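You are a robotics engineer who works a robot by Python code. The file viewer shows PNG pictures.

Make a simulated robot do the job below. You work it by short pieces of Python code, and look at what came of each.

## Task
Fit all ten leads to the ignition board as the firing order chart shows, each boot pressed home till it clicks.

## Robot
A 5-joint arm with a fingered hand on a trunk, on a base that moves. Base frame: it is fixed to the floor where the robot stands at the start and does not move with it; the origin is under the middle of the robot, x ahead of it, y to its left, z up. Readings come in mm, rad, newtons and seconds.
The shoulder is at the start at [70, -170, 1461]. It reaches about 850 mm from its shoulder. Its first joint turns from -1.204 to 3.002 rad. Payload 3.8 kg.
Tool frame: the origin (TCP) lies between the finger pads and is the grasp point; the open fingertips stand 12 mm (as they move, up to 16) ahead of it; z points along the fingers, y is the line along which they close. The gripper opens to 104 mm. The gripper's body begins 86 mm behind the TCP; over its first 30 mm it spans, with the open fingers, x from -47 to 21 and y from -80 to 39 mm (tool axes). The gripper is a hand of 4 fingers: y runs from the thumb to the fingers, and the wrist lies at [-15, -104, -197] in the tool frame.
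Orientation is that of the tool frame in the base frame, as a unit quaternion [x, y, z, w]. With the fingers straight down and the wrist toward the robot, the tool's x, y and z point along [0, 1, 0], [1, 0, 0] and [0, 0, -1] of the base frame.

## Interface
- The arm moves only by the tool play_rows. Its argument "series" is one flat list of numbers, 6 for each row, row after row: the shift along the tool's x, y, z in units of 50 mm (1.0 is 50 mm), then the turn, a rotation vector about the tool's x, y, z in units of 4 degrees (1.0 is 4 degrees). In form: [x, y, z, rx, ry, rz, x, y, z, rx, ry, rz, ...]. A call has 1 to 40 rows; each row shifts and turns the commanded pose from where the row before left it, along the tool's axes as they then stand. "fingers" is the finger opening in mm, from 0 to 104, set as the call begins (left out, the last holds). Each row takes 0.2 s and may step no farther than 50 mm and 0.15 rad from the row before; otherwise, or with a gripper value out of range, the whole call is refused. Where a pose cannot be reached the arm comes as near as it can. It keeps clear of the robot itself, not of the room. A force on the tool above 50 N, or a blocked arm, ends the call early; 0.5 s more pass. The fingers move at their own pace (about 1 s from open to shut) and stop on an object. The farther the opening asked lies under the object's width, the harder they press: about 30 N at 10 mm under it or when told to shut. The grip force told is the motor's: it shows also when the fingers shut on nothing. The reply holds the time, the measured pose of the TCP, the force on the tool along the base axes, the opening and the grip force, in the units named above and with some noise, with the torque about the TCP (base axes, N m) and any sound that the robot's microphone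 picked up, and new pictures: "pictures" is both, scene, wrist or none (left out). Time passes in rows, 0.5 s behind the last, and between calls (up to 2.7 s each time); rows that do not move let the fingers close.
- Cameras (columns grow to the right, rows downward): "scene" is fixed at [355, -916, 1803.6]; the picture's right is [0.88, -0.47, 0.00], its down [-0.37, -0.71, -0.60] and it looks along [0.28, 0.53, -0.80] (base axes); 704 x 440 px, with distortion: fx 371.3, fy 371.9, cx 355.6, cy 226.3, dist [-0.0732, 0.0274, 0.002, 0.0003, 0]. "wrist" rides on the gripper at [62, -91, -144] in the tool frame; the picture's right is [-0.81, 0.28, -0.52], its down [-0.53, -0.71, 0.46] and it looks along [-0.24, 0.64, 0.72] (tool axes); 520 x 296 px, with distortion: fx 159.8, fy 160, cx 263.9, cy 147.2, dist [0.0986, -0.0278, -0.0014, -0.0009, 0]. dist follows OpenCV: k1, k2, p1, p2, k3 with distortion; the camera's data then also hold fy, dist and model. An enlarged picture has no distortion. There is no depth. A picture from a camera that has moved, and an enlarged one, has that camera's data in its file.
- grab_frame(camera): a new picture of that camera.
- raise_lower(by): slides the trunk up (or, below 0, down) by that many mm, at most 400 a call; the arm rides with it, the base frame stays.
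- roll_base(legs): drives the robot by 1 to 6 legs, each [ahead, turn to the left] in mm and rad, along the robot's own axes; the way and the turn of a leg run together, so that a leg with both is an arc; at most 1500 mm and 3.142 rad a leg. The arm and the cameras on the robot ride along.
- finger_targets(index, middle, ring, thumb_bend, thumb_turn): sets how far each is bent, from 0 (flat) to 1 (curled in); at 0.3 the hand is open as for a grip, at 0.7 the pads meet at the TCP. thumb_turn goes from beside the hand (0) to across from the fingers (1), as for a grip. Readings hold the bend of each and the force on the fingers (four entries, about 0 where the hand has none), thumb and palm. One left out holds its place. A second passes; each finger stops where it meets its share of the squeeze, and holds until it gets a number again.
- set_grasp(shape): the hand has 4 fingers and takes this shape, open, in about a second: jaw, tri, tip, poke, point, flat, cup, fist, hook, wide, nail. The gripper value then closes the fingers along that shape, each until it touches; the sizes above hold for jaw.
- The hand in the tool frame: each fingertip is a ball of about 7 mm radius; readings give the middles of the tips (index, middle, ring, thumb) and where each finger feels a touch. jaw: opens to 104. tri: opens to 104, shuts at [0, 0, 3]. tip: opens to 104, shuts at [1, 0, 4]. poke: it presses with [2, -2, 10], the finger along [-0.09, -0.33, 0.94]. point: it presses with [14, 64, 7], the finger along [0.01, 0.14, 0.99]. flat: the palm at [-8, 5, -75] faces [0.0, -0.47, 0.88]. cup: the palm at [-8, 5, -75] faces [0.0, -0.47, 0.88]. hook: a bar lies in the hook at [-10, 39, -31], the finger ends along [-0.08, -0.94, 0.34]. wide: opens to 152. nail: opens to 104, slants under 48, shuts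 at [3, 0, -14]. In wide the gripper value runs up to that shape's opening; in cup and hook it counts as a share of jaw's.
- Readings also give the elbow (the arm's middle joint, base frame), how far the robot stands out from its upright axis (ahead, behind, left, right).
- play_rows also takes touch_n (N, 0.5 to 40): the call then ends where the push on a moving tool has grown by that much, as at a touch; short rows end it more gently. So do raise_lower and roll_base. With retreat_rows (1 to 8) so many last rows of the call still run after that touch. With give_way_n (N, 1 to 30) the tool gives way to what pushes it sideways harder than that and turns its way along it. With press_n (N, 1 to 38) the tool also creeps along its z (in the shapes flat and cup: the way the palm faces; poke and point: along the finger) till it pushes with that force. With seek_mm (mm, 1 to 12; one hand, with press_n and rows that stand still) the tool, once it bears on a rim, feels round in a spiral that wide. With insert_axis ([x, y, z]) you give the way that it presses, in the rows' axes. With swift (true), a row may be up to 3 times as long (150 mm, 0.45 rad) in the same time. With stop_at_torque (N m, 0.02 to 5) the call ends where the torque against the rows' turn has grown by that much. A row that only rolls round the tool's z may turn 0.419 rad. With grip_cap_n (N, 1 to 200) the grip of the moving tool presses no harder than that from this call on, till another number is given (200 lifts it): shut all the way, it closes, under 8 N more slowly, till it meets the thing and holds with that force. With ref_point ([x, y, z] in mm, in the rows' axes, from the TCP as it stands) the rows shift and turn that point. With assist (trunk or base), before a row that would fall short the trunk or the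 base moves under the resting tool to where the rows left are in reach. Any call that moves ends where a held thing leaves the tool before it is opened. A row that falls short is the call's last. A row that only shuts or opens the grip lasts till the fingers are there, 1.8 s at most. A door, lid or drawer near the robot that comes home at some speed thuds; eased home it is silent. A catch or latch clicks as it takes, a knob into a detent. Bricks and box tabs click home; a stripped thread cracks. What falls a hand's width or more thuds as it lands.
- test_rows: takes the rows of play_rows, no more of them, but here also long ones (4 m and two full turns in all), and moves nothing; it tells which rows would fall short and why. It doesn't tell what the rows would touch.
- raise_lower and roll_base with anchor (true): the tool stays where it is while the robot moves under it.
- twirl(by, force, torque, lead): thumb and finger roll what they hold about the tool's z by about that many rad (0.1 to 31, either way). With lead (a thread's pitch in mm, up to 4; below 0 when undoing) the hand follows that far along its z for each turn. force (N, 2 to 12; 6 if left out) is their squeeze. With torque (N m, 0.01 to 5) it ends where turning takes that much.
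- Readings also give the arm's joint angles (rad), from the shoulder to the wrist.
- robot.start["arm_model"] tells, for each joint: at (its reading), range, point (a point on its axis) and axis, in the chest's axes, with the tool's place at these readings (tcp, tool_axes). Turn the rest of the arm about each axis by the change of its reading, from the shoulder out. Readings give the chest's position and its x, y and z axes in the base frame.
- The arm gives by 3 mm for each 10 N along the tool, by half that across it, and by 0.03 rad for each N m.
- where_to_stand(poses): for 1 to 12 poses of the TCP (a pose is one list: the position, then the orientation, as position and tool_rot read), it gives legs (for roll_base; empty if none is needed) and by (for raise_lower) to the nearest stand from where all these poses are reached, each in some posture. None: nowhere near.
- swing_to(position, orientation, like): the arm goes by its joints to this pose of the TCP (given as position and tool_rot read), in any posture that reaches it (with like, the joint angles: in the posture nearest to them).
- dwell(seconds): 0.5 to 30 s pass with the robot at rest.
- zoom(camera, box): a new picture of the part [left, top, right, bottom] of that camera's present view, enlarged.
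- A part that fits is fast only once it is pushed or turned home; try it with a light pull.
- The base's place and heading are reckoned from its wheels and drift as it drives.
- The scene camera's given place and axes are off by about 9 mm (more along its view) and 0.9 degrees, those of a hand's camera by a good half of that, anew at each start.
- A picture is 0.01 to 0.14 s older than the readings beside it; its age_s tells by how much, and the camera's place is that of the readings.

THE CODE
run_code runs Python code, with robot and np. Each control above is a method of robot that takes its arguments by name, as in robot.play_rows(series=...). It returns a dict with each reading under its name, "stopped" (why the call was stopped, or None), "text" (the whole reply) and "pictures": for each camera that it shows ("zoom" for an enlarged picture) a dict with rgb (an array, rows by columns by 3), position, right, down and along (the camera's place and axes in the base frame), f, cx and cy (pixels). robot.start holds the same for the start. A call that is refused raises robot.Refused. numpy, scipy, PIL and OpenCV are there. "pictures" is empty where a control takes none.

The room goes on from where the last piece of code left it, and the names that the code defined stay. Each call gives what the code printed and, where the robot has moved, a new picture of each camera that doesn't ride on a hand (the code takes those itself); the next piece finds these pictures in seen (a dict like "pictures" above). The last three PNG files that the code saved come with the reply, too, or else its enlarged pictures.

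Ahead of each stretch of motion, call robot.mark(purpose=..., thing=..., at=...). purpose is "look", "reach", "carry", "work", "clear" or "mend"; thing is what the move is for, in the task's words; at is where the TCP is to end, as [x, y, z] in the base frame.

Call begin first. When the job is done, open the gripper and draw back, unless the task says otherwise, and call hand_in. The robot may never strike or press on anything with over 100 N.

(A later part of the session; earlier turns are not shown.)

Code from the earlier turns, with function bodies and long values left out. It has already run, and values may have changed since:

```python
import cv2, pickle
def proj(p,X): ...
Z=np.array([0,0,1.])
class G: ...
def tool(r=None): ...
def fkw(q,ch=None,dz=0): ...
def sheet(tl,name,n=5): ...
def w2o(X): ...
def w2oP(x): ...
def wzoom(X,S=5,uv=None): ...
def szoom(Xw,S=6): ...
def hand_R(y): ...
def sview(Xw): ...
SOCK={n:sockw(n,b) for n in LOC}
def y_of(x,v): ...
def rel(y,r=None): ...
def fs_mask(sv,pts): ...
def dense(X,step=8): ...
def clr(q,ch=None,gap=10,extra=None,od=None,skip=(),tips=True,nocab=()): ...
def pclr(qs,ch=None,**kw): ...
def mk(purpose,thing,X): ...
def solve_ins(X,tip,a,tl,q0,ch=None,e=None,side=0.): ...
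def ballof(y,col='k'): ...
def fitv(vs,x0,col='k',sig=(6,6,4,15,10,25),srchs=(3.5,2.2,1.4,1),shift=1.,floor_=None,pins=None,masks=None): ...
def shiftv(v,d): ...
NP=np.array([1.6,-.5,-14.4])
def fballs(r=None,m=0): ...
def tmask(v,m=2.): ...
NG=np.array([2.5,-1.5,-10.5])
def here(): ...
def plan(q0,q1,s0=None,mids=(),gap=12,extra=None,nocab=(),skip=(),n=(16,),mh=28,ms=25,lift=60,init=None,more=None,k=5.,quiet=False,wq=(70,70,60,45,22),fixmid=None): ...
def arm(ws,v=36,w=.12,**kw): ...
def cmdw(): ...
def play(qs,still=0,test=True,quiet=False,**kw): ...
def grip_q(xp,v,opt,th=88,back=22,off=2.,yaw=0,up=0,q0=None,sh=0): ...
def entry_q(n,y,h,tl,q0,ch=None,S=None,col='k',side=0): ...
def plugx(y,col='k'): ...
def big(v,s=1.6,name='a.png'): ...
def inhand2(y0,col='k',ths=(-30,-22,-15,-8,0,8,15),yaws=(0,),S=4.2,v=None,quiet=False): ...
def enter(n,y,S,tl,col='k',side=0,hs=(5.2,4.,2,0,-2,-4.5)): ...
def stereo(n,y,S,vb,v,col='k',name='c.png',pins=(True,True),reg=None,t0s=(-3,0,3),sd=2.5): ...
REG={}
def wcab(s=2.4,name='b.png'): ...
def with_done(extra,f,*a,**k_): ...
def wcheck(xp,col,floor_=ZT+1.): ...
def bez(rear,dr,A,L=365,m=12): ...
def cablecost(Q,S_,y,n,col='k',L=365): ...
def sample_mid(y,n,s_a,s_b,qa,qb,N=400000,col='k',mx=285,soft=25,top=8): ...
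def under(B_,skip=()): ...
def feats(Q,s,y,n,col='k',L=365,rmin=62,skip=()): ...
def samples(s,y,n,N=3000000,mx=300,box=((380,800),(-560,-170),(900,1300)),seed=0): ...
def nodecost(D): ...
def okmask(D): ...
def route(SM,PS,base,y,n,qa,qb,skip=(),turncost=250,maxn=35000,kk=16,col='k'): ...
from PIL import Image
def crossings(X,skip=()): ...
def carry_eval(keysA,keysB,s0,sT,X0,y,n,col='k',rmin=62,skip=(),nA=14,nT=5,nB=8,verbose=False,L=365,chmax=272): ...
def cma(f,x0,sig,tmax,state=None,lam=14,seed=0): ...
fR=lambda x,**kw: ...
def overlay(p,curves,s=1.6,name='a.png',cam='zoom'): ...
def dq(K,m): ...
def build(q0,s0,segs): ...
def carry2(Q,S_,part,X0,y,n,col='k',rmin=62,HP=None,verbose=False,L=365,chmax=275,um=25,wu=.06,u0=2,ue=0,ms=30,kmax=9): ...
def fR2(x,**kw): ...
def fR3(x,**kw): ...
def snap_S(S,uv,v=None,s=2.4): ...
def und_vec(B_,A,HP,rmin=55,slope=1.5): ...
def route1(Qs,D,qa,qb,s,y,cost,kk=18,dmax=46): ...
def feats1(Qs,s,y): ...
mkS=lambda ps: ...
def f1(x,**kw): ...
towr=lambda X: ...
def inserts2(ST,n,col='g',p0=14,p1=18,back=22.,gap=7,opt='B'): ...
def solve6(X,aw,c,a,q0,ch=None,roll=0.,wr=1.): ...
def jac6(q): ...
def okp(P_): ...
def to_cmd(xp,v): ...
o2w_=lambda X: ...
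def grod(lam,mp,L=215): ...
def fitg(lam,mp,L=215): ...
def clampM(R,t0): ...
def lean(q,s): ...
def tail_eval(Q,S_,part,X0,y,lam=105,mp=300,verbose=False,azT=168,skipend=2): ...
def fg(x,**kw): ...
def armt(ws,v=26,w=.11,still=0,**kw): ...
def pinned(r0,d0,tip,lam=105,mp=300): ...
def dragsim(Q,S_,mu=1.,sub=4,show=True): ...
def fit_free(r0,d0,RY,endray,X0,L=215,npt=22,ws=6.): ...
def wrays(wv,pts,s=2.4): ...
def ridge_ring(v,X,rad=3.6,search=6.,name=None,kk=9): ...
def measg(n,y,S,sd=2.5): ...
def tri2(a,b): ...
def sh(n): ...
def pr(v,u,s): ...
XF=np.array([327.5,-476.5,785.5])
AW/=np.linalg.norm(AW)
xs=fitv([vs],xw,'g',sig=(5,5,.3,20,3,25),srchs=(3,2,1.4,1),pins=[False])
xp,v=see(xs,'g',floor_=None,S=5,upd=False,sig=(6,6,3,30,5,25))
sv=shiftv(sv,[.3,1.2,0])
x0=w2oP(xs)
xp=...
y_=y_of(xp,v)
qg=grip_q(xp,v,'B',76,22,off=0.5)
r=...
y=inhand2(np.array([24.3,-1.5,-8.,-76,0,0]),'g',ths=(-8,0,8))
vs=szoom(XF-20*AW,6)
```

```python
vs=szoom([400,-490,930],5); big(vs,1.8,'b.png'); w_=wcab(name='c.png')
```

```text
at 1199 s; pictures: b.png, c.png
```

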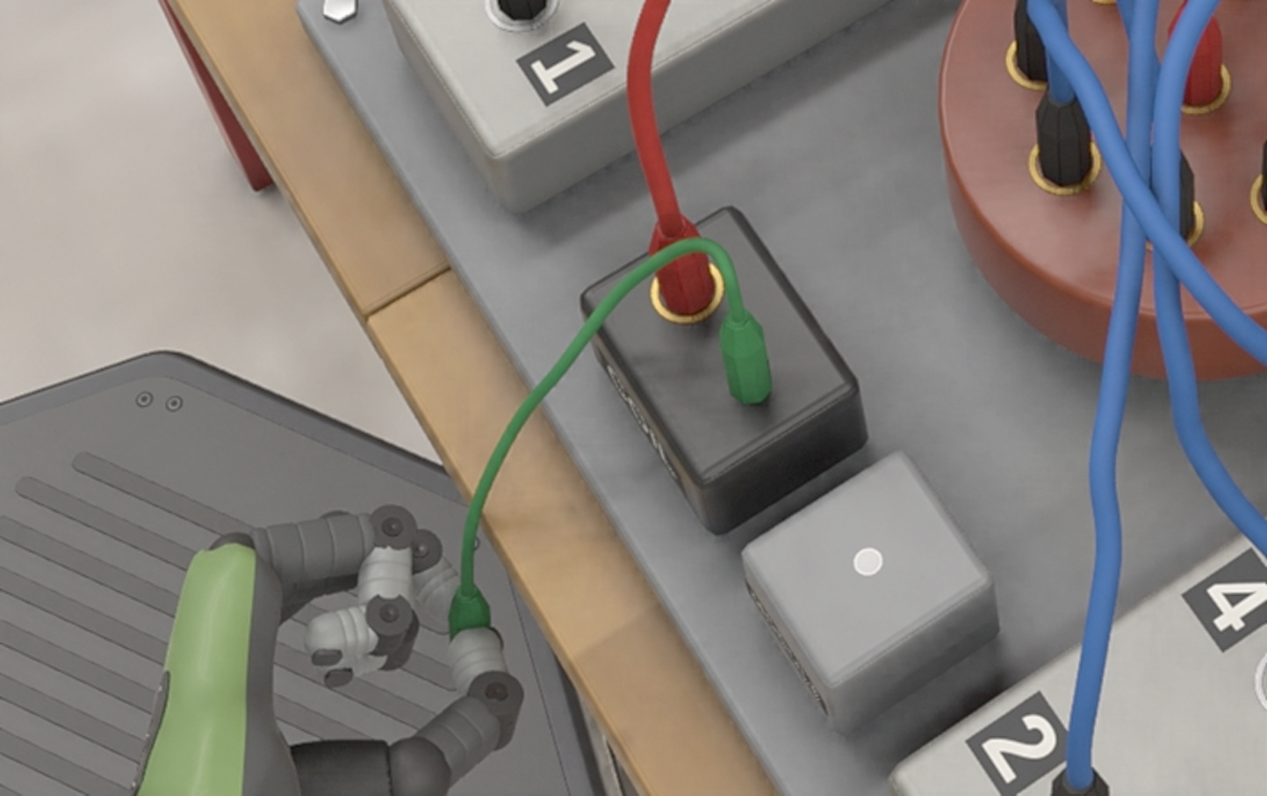

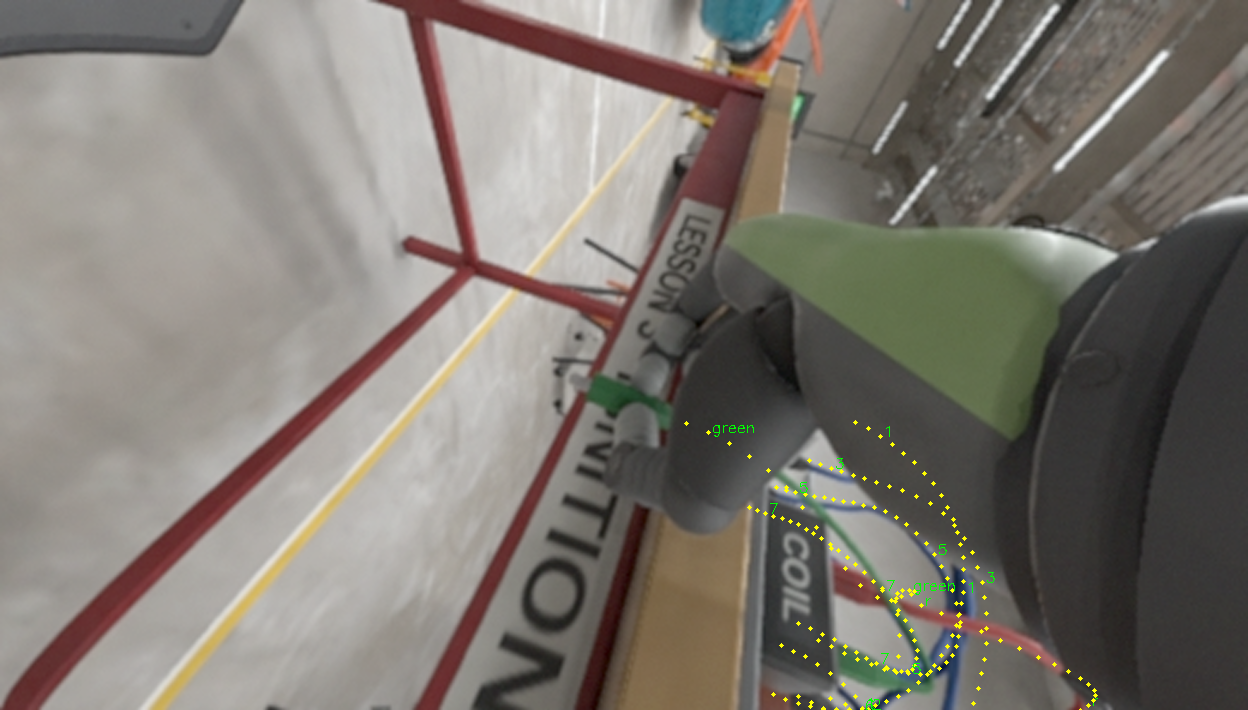

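```python
pts=[(467,595),(468,550),(480,495),(510,435),(545,388),(582,340),(615,297),(655,262),(695,245),(718,254),(731,280),(738,318)]
A_=SOCK['coilS']+[0,0,40]; B_=o2w_(tool()[0]+tool()[1]@(y[:3]-40*hand_R(y)[:,0])); print(A_,B_)
nrm=np.cross(A_-B_,Z); nrm/=np.linalg.norm(nrm); C=[]
for u in pts:
    o,d=pr(vs,u,1.8); C.append(o+d*((A_-o)@nrm)/(d@nrm))
C=np.array(C); print(C.round(), np.linalg.norm(np.diff(C,axis=0),axis=1).sum())
wp=[(780,472),(830,525),(880,588),(915,635),(930,670)]
for rw in wrays(w_,wp): o,d=rw; print((o+d*((A_-o)@nrm)/(d@nrm)).round())
G.cab.pop('green',None)
```

```text
[ 429.42 -496.71  960.08] [ 333.42 -474.76  822.2 ]
[[ 335. -475.  825.]
 [ 340. -476.  856.]
 [ 349. -478.  891.]
 [ 363. -482.  924.]
 [ 376. -485.  947.]
 [ 390. -488.  970.]
 [ 401. -490.  990.]
 [ 413. -493. 1004.]
 [ 424. -496. 1008.]
 [ 429. -497. 1000.]
 [ 431. -497.  984.]
 [ 430. -497.  962.]] 259.0357662035731
[ 340. -476.  867.]
[ 357. -480.  896.]
[ 381. -486.  928.]
[ 400. -490.  954.]
[ 418. -494.  971.]
at 1199 s; pictures: none, as the robot has not moved
```

```python
RY=[pr(vs,u,1.8) for u in pts[1:-1]]+wrays(w_,wp)
Xi=np.array([A_,A_+[0,6,18],[415,-478,975],[390,-468,945],[360,-468,895],[340,-472,855],B_])
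Xc=fit_free(A_,Z,RY,(B_,np.array([1.,0,0])),Xi,L=215); print(Xc.round().tolist())
for k_ in ('r','2','4','1'):
    print(k_,np.linalg.norm(dense(Xc,3)[:,None]-dense(G.cab[k_],3),axis=-1).min().round(1))
print(np.round(G.cab['r'][::3]).tolist()); print(np.round(G.cab['2'][::3]).tolist())
overlay(vs,[(Xc,(255,255,0))],1.6,'a.png')
```

```text
cost 38.2
[[431.0, -499.0, 962.0], [432.0, -495.0, 972.0], [431.0, -488.0, 978.0], [427.0, -478.0, 976.0], [423.0, -472.0, 969.0], [418.0, -469.0, 960.0], [413.0, -467.0, 952.0], [407.0, -465.0, 944.0], [400.0, -464.0, 935.0], [394.0, -464.0, 927.0], [387.0, -465.0, 919.0], [380.0, -465.0, 912.0], [374.0, -466.0, 904.0], [366.0, -466.0, 896.0], [360.0, -467.0, 889.0], [354.0, -468.0, 880.0], [349.0, -470.0, 871.0], [345.0, -471.0, 862.0], [341.0, -473.0, 853.0], [339.0, -474.0, 843.0], [337.0, -474.0, 833.0], [336.0, -475.0, 822.0]]
r 10.2
2 150.6
4 159.0
1 120.6
[[581.0, -481.0, 985.0], [583.0, -482.0, 1009.0], [582.0, -482.0, 1033.0], [576.0, -479.0, 1055.0], [566.0, -475.0, 1076.0], [550.0, -469.0, 1093.0], [530.0, -464.0, 1105.0], [507.0, -461.0, 1110.0], [483.0, -459.0, 1108.0], [462.0, -459.0, 1099.0], [444.0, -461.0, 1083.0], [433.0, -463.0, 1062.0], [427.0, -464.0, 1039.0], [425.0, -463.0, 1016.0], [425.0, -462.0, 992.0], [425.0, -461.0, 968.0]]
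[[609.0, -445.0, 985.0], [605.0, -447.0, 1008.0], [599.0, -455.0, 1030.0], [591.0, -469.0, 1047.0], [581.0, -486.0, 1060.0], [568.0, -503.0, 1069.0], [553.0, -522.0, 1074.0], [540.0, -541.0, 1075.0], [526.0, -561.0, 1072.0], [513.0, -580.0, 1067.0], [501.0, -598.0, 1057.0], [489.0, -615.0, 1045.0], [479.0, -630.0, 1029.0], [471.0, -643.0, 1011.0], [462.0, -650.0, 989.0], [458.0, -653.0, 966.0]]
at 1199 s; pictures: a.png
```

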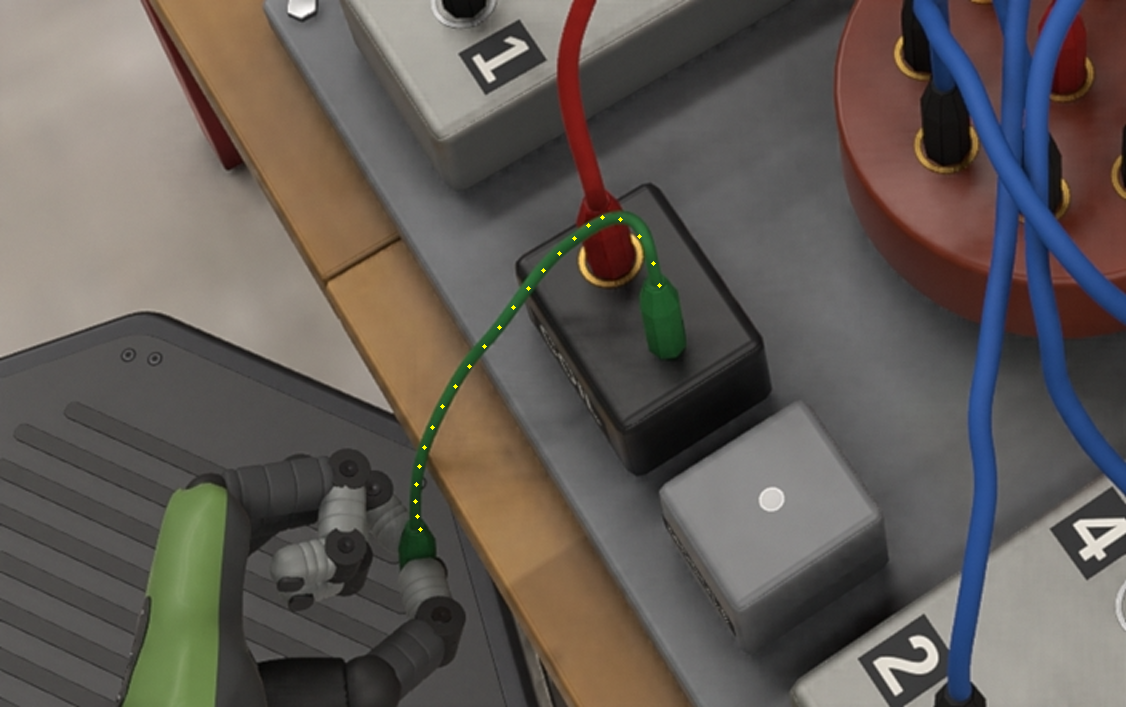

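```python
n='mod'; bl,a=ballof(y,'g'); q=G.q.copy(); keys=[]
pm,Rm=cmdw(); print(o2w_(pm+Rm@bl))
for X,tl in (([316,-484,818],-6),([318,-508,878],-3),([352,-538,932],0),([402,-555,947],0)):
    q,_,e,er=solve_ins(w2o(X),bl,a,tl,q); keys.append(q); print(q.round(2),round(e),er)
qh,e=entry_q(n,y,18,0,q,col='g'); keys.append(qh); print(qh,e)
Q,S_,part=build(G.q,here(),[('a',keys,20)])
outs,_,_,_=carry2(Q,S_,part,Xc[::-1],y,'coilS',col='g',verbose=True,L=215,chmax=185)
print(pclr(Q[1:],gap=6,extra=plugx(y,'g')))
for k_ in ('r','2','4'):
    print(k_,[int(np.linalg.norm(dense(X,4)[:,None]-dense(G.cab[k_],4),axis=-1).min()) for X in outs])
print(outs[-1].round().tolist())
```

```text
[ 326.84 -477.92  775.87]
[-0.96  0.32  1.07  1.18 -1.15] 12 4.599994496423676e-06
[-1.12  0.47  1.21  1.26 -1.17] 22 4.618996429783806e-06
[-1.21  0.7   1.22  1.42 -1.17] 36 4.625332561403184e-06
[-1.17  0.85  1.13  1.51 -1.1 ] 43 4.625332561403184e-06
[-1.07  0.86  1.04  1.53 -1.03] 41.31041773900083
{'len': 72.9, 'und': 1398.8, 'hand': 0.0, 'soft': 0.0, 'hard': 100.5, 'ch': 0.0, 'kap': 0.0, 'lim': 15607.7, 'jump': 0.0}
0 37 [-0.84, 0.28, 0.92, 1.15, -1.14] [333.0, -476.0, 822.0] top 972 und 104 hand 16 soft 64 hard 11 chord 169 R 511
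1 37 [-0.87, 0.28, 0.97, 1.16, -1.14] [329.0, -476.0, 834.0] top 976 und 86 hand 16 soft 64 hard 16 chord 163 R 672
2 37 [-0.91, 0.3, 1.01, 1.17, -1.15] [326.0, -478.0, 845.0] top 981 und 69 hand 16 soft 64 hard 18 chord 156 R 973
3 37 [-0.94, 0.31, 1.05, 1.18, -1.15] [323.0, -481.0, 857.0] top 986 und 52 hand 16 soft 64 hard 21 chord 149 R 1472
4 37 [-0.98, 0.33, 1.08, 1.19, -1.15] [320.0, -484.0, 869.0] top 992 und 36 hand 16 soft 64 hard 23 chord 143 R 2108
5 37 [-1.01, 0.35, 1.12, 1.2, -1.16] [318.0, -488.0, 882.0] top 997 und 20 hand 16 soft 64 hard 24 chord 136 R 3166
6 37 [-1.05, 0.38, 1.16, 1.21, -1.16] [318.0, -492.0, 895.0] top 1004 und 4 hand 16 soft 64 hard 27 chord 129 R 4167
7 37 [-1.08, 0.41, 1.19, 1.23, -1.17] [319.0, -497.0, 908.0] top 1011 und -10 hand 16 soft 64 hard 29 chord 122 R 6753
8 37 [-1.11, 0.45, 1.21, 1.25, -1.17] [320.0, -503.0, 920.0] top 1017 und -23 hand 16 soft 64 hard 33 chord 117 R 3770
9 37 [-1.13, 0.48, 1.22, 1.27, -1.17] [321.0, -511.0, 928.0] top 1021 und -34 hand 16 soft 64 hard 37 chord 114 R 1904
10 37 [-1.16, 0.52, 1.22, 1.3, -1.17] [324.0, -519.0, 938.0] top 1027 und -45 hand 16 soft 64 hard 41 chord 110 R 1086
11 37 [-1.18, 0.57, 1.22, 1.33, -1.17] [328.0, -527.0, 949.0] top 1033 und -55 hand 16 soft 64 hard 47 chord 106 R 690
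12 37 [-1.2, 0.62, 1.22, 1.36, -1.17] [335.0, -533.0, 960.0] top 1039 und -63 hand 17 soft 64 hard 54 chord 101 R 504
13 37 [-1.21, 0.66, 1.22, 1.39, -1.17] [343.0, -537.0, 971.0] top 1046 und -67 hand 17 soft 64 hard 56 chord 96 R 427
14 37 [-1.21, 0.71, 1.22, 1.42, -1.17] [353.0, -538.0, 980.0] top 1052 und -65 hand 17 soft 64 hard 52 chord 89 R 433
15 37 [-1.21, 0.76, 1.21, 1.45, -1.16] [367.0, -541.0, 987.0] top 1057 und -60 hand 17 soft 64 hard 41 chord 81 R 598
16 37 [-1.19, 0.81, 1.18, 1.48, -1.14] [384.0, -547.0, 992.0] top 1061 und -56 hand 16 soft 64 hard 31 chord 75 R 968
17 37 [-1.18, 0.85, 1.15, 1.5, -1.11] [398.0, -553.0, 994.0] top 1063 und -53 hand 16 soft 62 hard 26 chord 73 R 1319
18 37 [-1.16, 0.85, 1.11, 1.52, -1.09] [407.0, -557.0, 993.0] top 1062 und -38 hand 16 soft 52 hard 23 chord 72 R 4468
19 37 [-1.12, 0.86, 1.08, 1.53, -1.06] [421.0, -559.0, 990.0] top 1061 und -14 hand 16 soft 42 hard 19 chord 70 R 1129
20 37 [-1.07, 0.86, 1.04, 1.53, -1.03] [438.0, -560.0, 985.0] top 1058 und 15 hand 16 soft 32 hard 15 chord 69 R 532
((14.7, 'plug', 'mod', 19), (33.2, 'th2', '2', 19))
r [33, 33, 33, 33, 34, 34, 34, 34, 34, 35, 35, 34, 34, 33, 32, 30, 27, 23, 22, 20, 21]
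2 [159, 157, 155, 153, 151, 149, 146, 144, 142, 140, 137, 134, 131, 127, 124, 120, 117, 111, 102, 91, 79]
4 [164, 163, 163, 162, 161, 160, 159, 159, 158, 158, 158, 155, 151, 146, 141, 135, 131, 125, 119, 110, 100]
[[438.0, -560.0, 985.0], [438.0, -560.0, 995.0], [438.0, -560.0, 1005.0], [437.0, -560.0, 1014.0], [437.0, -558.0, 1024.0], [437.0, -555.0, 1033.0], [436.0, -550.0, 1042.0], [435.0, -544.0, 1049.0], [434.0, -536.0, 1055.0], [433.0, -527.0, 1058.0], [432.0, -517.0, 1058.0], [431.0, -508.0, 1056.0], [430.0, -499.0, 1051.0], [429.0, -493.0, 1044.0], [428.0, -488.0, 1035.0], [428.0, -485.0, 1026.0], [428.0, -484.0, 1016.0], [428.0, -484.0, 1006.0], [428.0, -485.0, 997.0], [428.0, -486.0, 987.0], [428.0, -488.0, 977.0], [428.0, -489.0, 968.0], [429.0, -490.0, 958.0]]
at 1199 s; pictures: none, as the robot has not moved
```

```python
init=np.array(Q); init[:,0]=np.maximum(init[:,0],-1.07)
(P1,)=plan(G.q,qh,gap=6,extra=plugx(y,'g'),n=(20,),lift=0,mh=24,ms=22,init=init,k=3.)
Q=np.vstack([G.q,P1]); S_=np.tile(here(),(len(Q),1)); part=np.zeros(len(Q),int)
outs,_,_,_=carry2(Q,S_,part,Xc[::-1],y,'coilS',col='g',verbose=True,L=215,chmax=185)
print([int(np.degrees(np.arccos(-(fkw(q)[1]@a)[2]))) for q in Q])
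print(pclr(Q[1:],gap=6,extra=plugx(y,'g')))
```

```text
cost 981 hard 16 th1 @1 soft 43 th2 @19 top 976 len 257
{'len': 65.1, 'und': 1088.0, 'hand': 0.0, 'soft': 0.0, 'hard': 180.1, 'ch': 0.0, 'kap': 0.0, 'lim': 98.6, 'jump': 0.0}
0 37 [-0.84, 0.28, 0.92, 1.15, -1.14] [333.0, -476.0, 822.0] top 972 und 104 hand 16 soft 64 hard 11 chord 169 R 511
1 37 [-0.87, 0.29, 0.96, 1.17, -1.14] [329.0, -482.0, 836.0] top 978 und 83 hand 16 soft 64 hard 16 chord 160 R 852
2 37 [-0.91, 0.31, 0.99, 1.2, -1.14] [325.0, -488.0, 849.0] top 984 und 62 hand 16 soft 64 hard 19 chord 152 R 1348
3 37 [-0.95, 0.33, 1.02, 1.22, -1.14] [322.0, -493.0, 863.0] top 989 und 42 hand 16 soft 64 hard 22 chord 145 R 1830
4 37 [-0.98, 0.36, 1.05, 1.25, -1.14] [321.0, -498.0, 876.0] top 995 und 24 hand 16 soft 64 hard 23 chord 137 R 1962
5 37 [-1.01, 0.38, 1.07, 1.28, -1.15] [321.0, -503.0, 889.0] top 1002 und 10 hand 16 soft 64 hard 25 chord 130 R 1434
6 37 [-1.03, 0.41, 1.09, 1.3, -1.15] [323.0, -508.0, 902.0] top 1008 und -2 hand 16 soft 64 hard 24 chord 122 R 980
7 37 [-1.05, 0.44, 1.1, 1.34, -1.15] [327.0, -512.0, 914.0] top 1015 und -11 hand 16 soft 64 hard 24 chord 113 R 684
8 37 [-1.06, 0.47, 1.11, 1.37, -1.15] [333.0, -515.0, 925.0] top 1022 und -17 hand 16 soft 64 hard 24 chord 104 R 526
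9 37 [-1.07, 0.51, 1.11, 1.41, -1.15] [339.0, -518.0, 936.0] top 1029 und -21 hand 16 soft 64 hard 29 chord 96 R 450
10 37 [-1.07, 0.54, 1.11, 1.45, -1.15] [347.0, -522.0, 946.0] top 1036 und -25 hand 16 soft 64 hard 37 chord 87 R 428
11 37 [-1.07, 0.57, 1.1, 1.49, -1.15] [355.0, -525.0, 956.0] top 1042 und -27 hand 16 soft 64 hard 37 chord 80 R 452
12 37 [-1.07, 0.61, 1.1, 1.52, -1.14] [363.0, -528.0, 966.0] top 1048 und -30 hand 16 soft 64 hard 34 chord 74 R 551
13 37 [-1.07, 0.64, 1.09, 1.55, -1.14] [371.0, -531.0, 974.0] top 1053 und -32 hand 16 soft 64 hard 29 chord 69 R 854
14 37 [-1.07, 0.68, 1.09, 1.58, -1.13] [380.0, -534.0, 982.0] top 1057 und -43 hand 16 soft 64 hard 24 chord 65 R 2198
15 37 [-1.07, 0.71, 1.08, 1.6, -1.12] [389.0, -538.0, 988.0] top 1060 und -50 hand 16 soft 63 hard 24 chord 64 R 1572
16 37 [-1.07, 0.75, 1.07, 1.61, -1.11] [398.0, -541.0, 992.0] top 1063 und -50 hand 16 soft 60 hard 23 chord 63 R 953
17 37 [-1.07, 0.78, 1.06, 1.6, -1.09] [408.0, -545.0, 993.0] top 1064 und -50 hand 16 soft 60 hard 23 chord 63 R 1321
18 37 [-1.07, 0.81, 1.05, 1.58, -1.07] [418.0, -550.0, 992.0] top 1063 und -50 hand 16 soft 52 hard 22 chord 63 R 4205
19 37 [-1.07, 0.84, 1.04, 1.56, -1.05] [428.0, -555.0, 989.0] top 1061 und -50 hand 16 soft 42 hard 19 chord 65 R 817
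20 37 [-1.07, 0.86, 1.04, 1.53, -1.03] [438.0, -560.0, 985.0] top 1058 und 16 hand 16 soft 33 hard 15 chord 68 R 518
[8, 7, 6, 5, 4, 3, 2, 1, 1, 2, 4, 5, 6, 7, 8, 8, 8, 6, 4, 2, 0]
((14.7, 'plug', 'mod', 19), (33.3, 'th2', '2', 19))
at 1199 s; pictures: none, as the robot has not moved
```

```python
mk('carry','green lead to the module',fkw(qh)[0]-[0,0,24])
r=arm(P1,v=20,w=.09,still=2); print(r['finger forces'],r['finger_gap'])
y=inhand2(y,'g',ths=(-12,-6,0,6,12)); rel(y)
vs=szoom(SOCK['mod']+[0,0,50],4.5); big(vs,1.8,'b.png')
p_,R_=tool(); pm,Rm=cmdw(); vz=wzoom(w2o(SOCK['mod'])+[0,0,10],5); big(vz,2.2,'c.png')
```

```text
t 1202.4 stop None pos [ 440.6 -552.1  967.7] F [0.4, -1.1, 0.4] M [0.0, 0.02, 0.01] gap 4.3 grip 26.0 hc 1419.5 psi 38.6 {'mean force': [0.35, -0.65, -0.38], 'touch': [[2.7, 3.9, -10.5], None, None, [4.0, -8.8, -12.3]], 'stops so far': 2}
[22.6, 0.0, 0.0, 0.0, 22.5, 0.0] 4.3
in hand [ 22.4  -0.1  -2.9 -69.1   2.9 -15. ] ([82], 0.73)
   index back 20.5 boot outward by 2.7 side 9.6
   middle back 48.8 boot outward by 41.2 side 1.0
   thumb back 22.1 boot outward by 4.7 side -10.3
at 1202 s; pictures: scene, a.png, b.png, c.png
```

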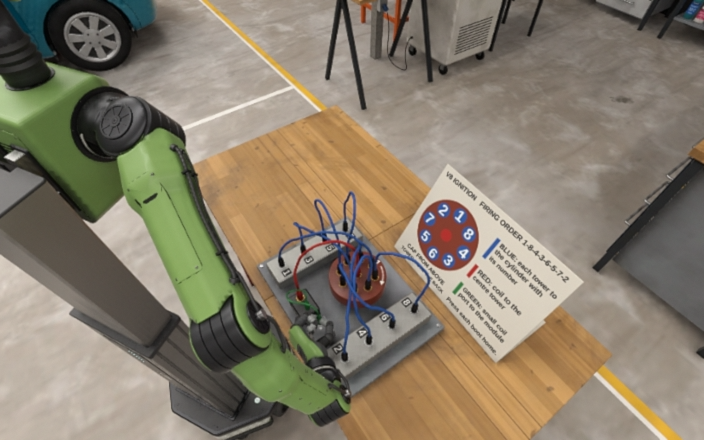

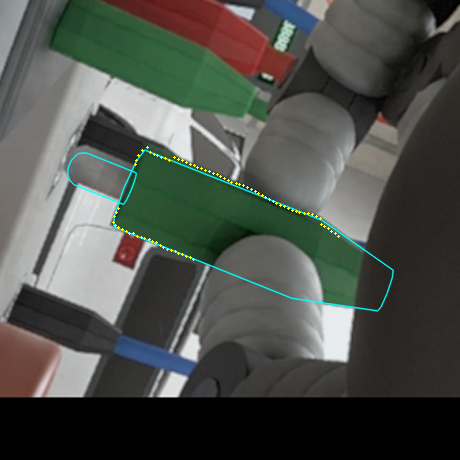

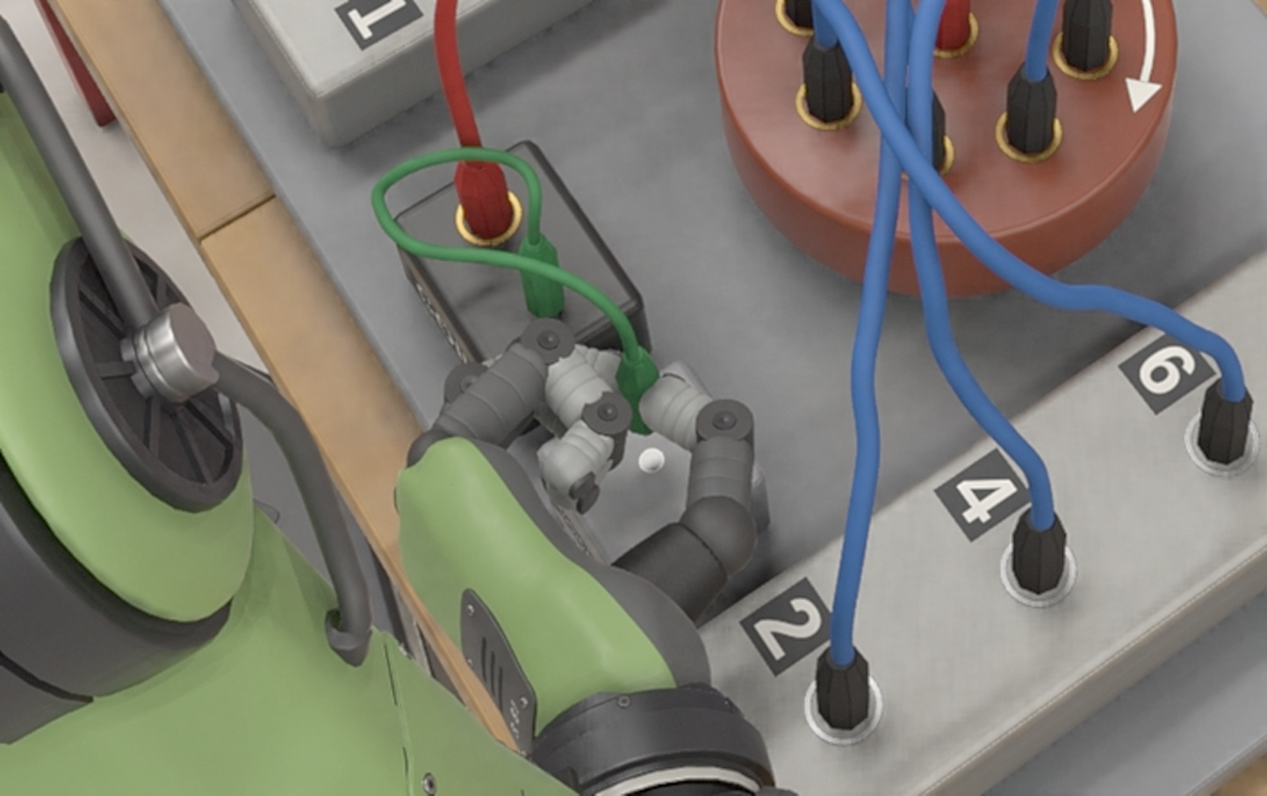

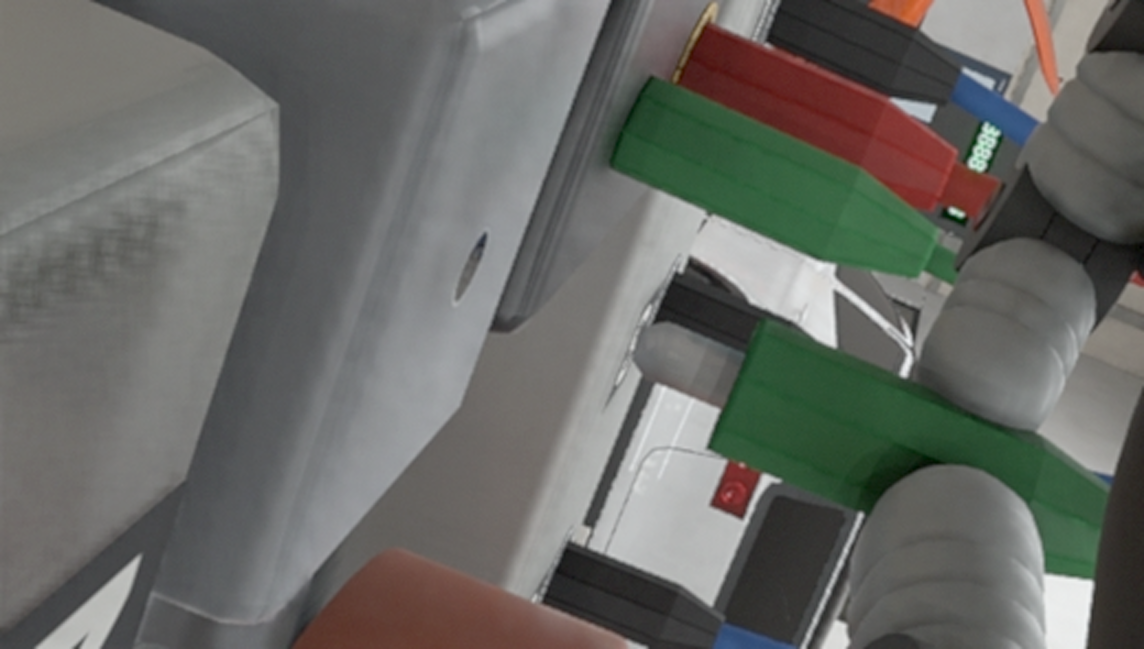

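```python
y_h=y.copy(); y=np.array([23.4,-1.1,-5.3,-74.5,.1,-10.5])
S0=w2o(SOCK['mod']); S=snap_S(S0,(471,267),vz,2.2); print(S-S0)
y2,S2=measg(n,y,S,sd=4)
print(S2-S0)
```

```text
[-0.19 -0.13 -0.97]
ring moved [-0.06 -0.   -0.09] scale 5.4 score 2.0 y [ 23.4  -1.3  -5.  -76.   -0.4 -10.1]
stereo y [ 23.4  -1.5  -5.1 -75.7  -1.1  -4.1] t -2.8 [ 0.1 -0.  -0. ] [95, 54] 70 ball-S [ 1.8  2.8 18.4] dir [-0.   -0.03 -1.  ]
[-0.97 -2.82 -0.55]
at 1202 s; pictures: c.png, b.png
```

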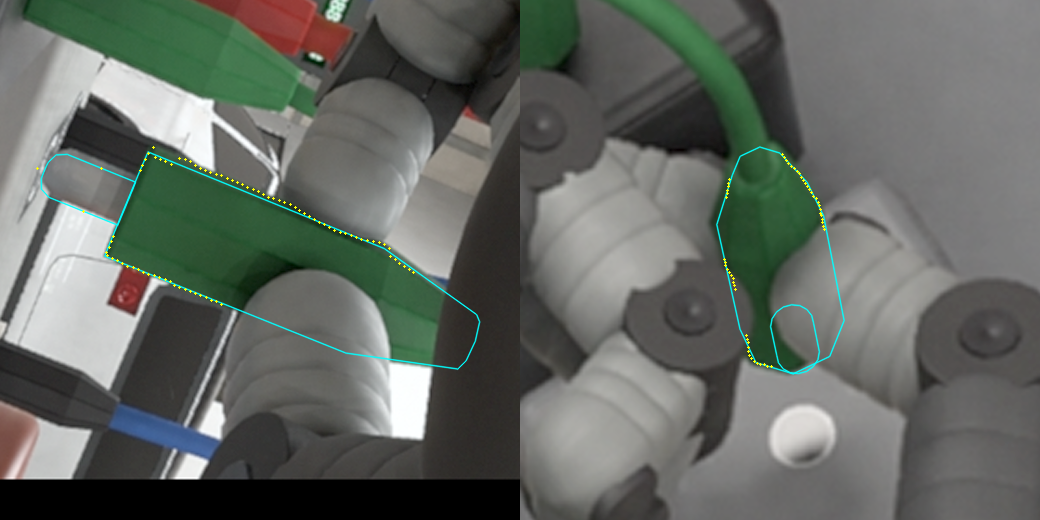

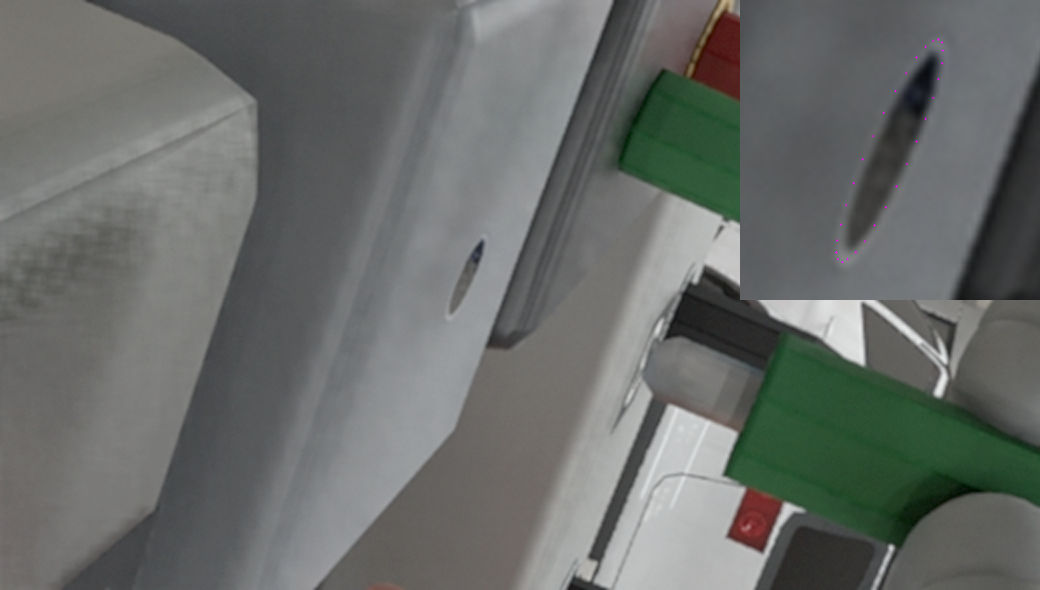

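```python
y,S=y2.copy(),S2.copy(); y[5]=-10
qs=[]; q=G.q
for h in (13,8.5,6): q,e=entry_q(n,y,h,0,q,S=S,col='g'); qs.append(q)
print(qs[-1],e)
r=play(qs,still=2,test=False)
y2,S2=measg(n,y,S,sd=2)
print(S2-S)
```

```text
[-1.01  0.79  0.96  1.56 -1.  ] 36.1246723691591
t 1203.5 stop None pos [ 441.6 -554.6  954.4] F [0.2, 0.1, -0.2] M [-0.01, -0.02, -0.01] gap 4.3 grip 26.3 hc 1419.5 psi 38.6 {'mean force': [-0.1, 0.2, 0.19], 'touch': [[3.1, 4.2, -10.9], None, None, [4.2, -8.7, -11.0]], 'stops so far': 2}
ring moved [-1.53  0.63  1.36] scale -100.0 score 8.5 y [ 23.4  -1.4  -5.4 -77.1  -0.8 -10.5]
stereo y [ 23.4  -1.7  -5.8 -77.   -1.5  -6.6] t -2.2 [ 0. -0. -0.] [93, 72] 82 ball-S [1.7 0.8 4.7] dir [-0.01 -0.02 -1.  ]
[-2.25 -1.46  1.5 ]
at 1204 s; pictures: scene, c.png, b.png
```

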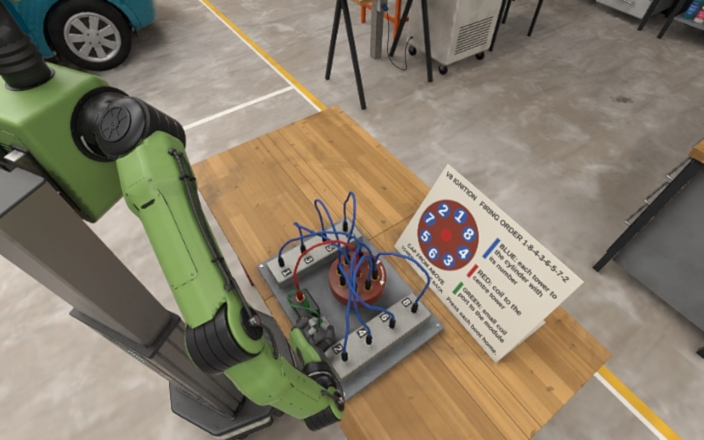

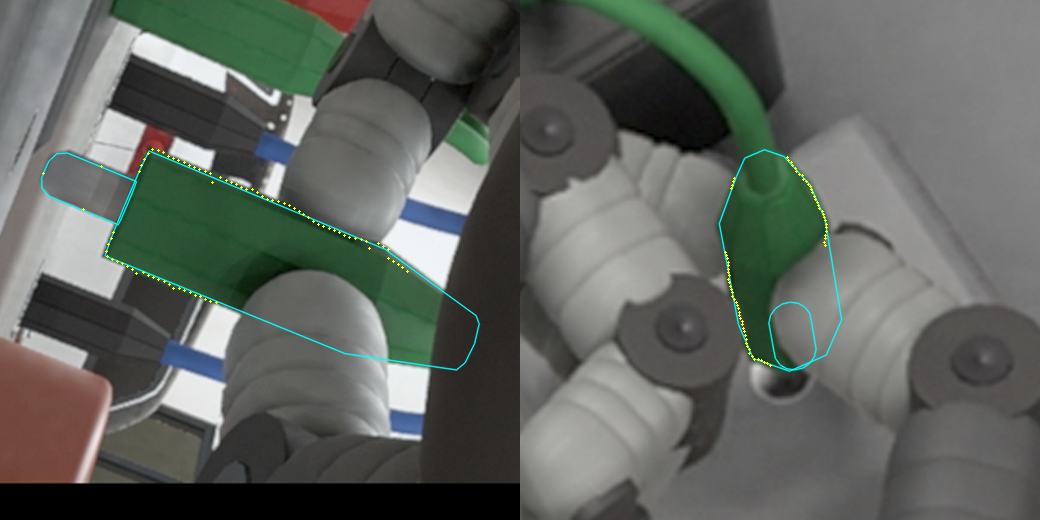

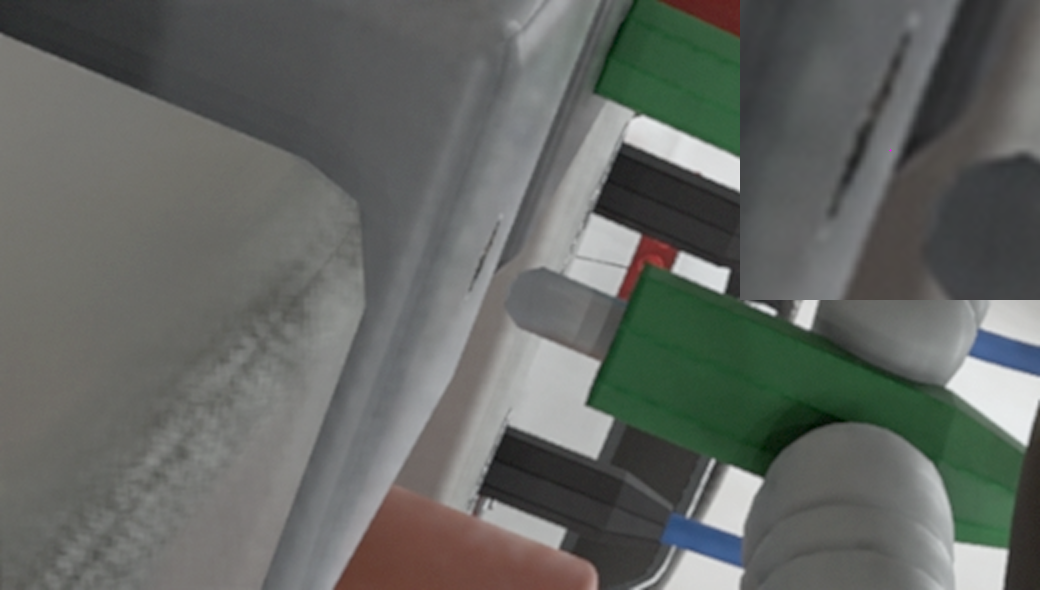

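```python
vz=G.v; S1=snap_S(S,(484.5,256),vz,2.); print(S1-S)
p_,R_=tool(); v=wzoom(p_+R_@(y[:3]-a*2),5)
y2,S2=stereo(n,y2,S1,vz,v,'g',sd=2); print(S2-S)
# scene hole position vs. registered
sv=szoom(SOCK[n]+[0,0,30],6); u=np.ravel(proj(sv,REG[n][None])); print(u)
k_=10; M=np.array([[k_,0,300-k_*u[0]],[0,k_,400-k_*u[1]]]); im=cv2.warpAffine(sv['rgb'],M,(600,600),flags=cv2.INTER_CUBIC); cv2.circle(im,(300,400),3,(255,0,255),-1); Image.fromarray(im).save('a.png')
```

```text
[-2.01  0.73  0.51]
stereo y [ 23.5  -1.8  -6.2 -77.   -1.8  -5.8] t -2.0 [ 0.2 -0.1 -0. ] [93, 71] 87 ball-S [1.9 0.2 5.6] dir [-0.01 -0.02 -1.  ]
[-2.68 -1.2   0.65]
[360.2  248.87]
at 1204 s; pictures: c.png, a.png
```

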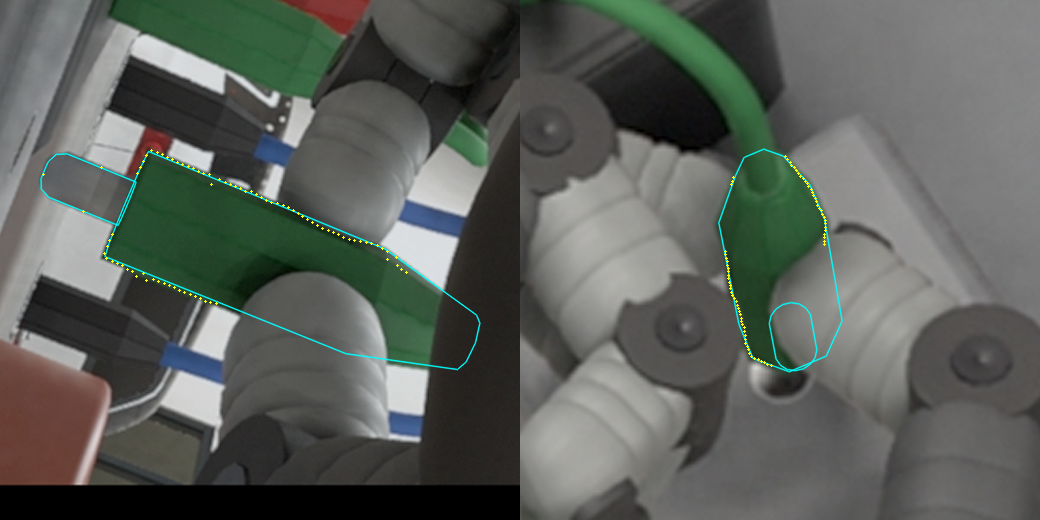

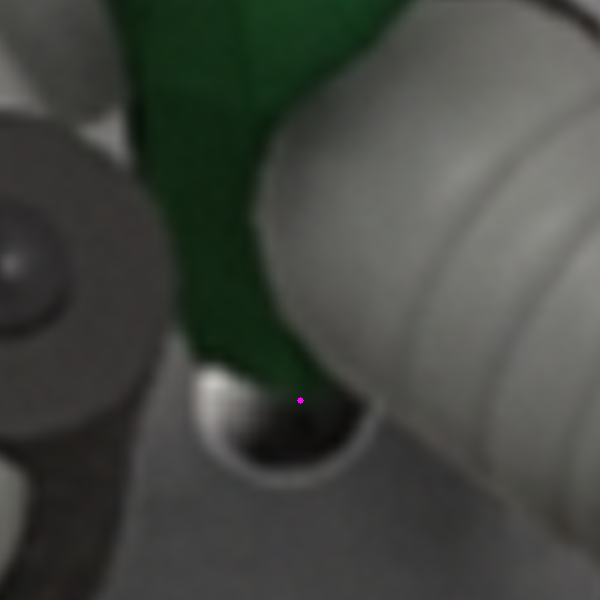

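```python
y=y2.copy(); S=S2+[-.3,.15,0]
mk('work','green lead into the module',fkw(entry_q(n,y,-7,0,G.q,S=S,col='g')[0])[0])
r=enter(n,y,S,0,'g',hs=(4.8,4.2,3.6,2.2,.8,-.6,-2))
print(r['wrist_force'],r['stopped'])
vs=szoom(SOCK[n]+[0,0,20],6); big(vs,1.8,'c.png')
```

```text
t 1205.6 stop stopped in row 7: the force on the tool changed by as much as was asked; the commanded pose now lies on the row's line, as far along as the tool got pos [ 439.1 -557.   950.4] F [1.0, -0.9, 1.3] M [-0.04, -0.04, 0.02] gap 4.2 grip 25.7 hc 1419.4 psi 38.6 {'touch': [[2.5, 3.9, -11.1], None, None, [3.0, -8.6, -12.3]], 'stops so far': 2, 'stopped in row 7': "the force on the tool changed by as much as was asked; the commanded pose now lies on the row's line, as far along as the tool got"}
ball-S [ 1.  -0.   0.4]
[1.0, -0.9, 1.3] stopped in row 7: the force on the tool changed by as much as was asked; the commanded pose now lies on the row's line, as far along as the tool got
at 1206 s; pictures: scene, b.png, c.png
```

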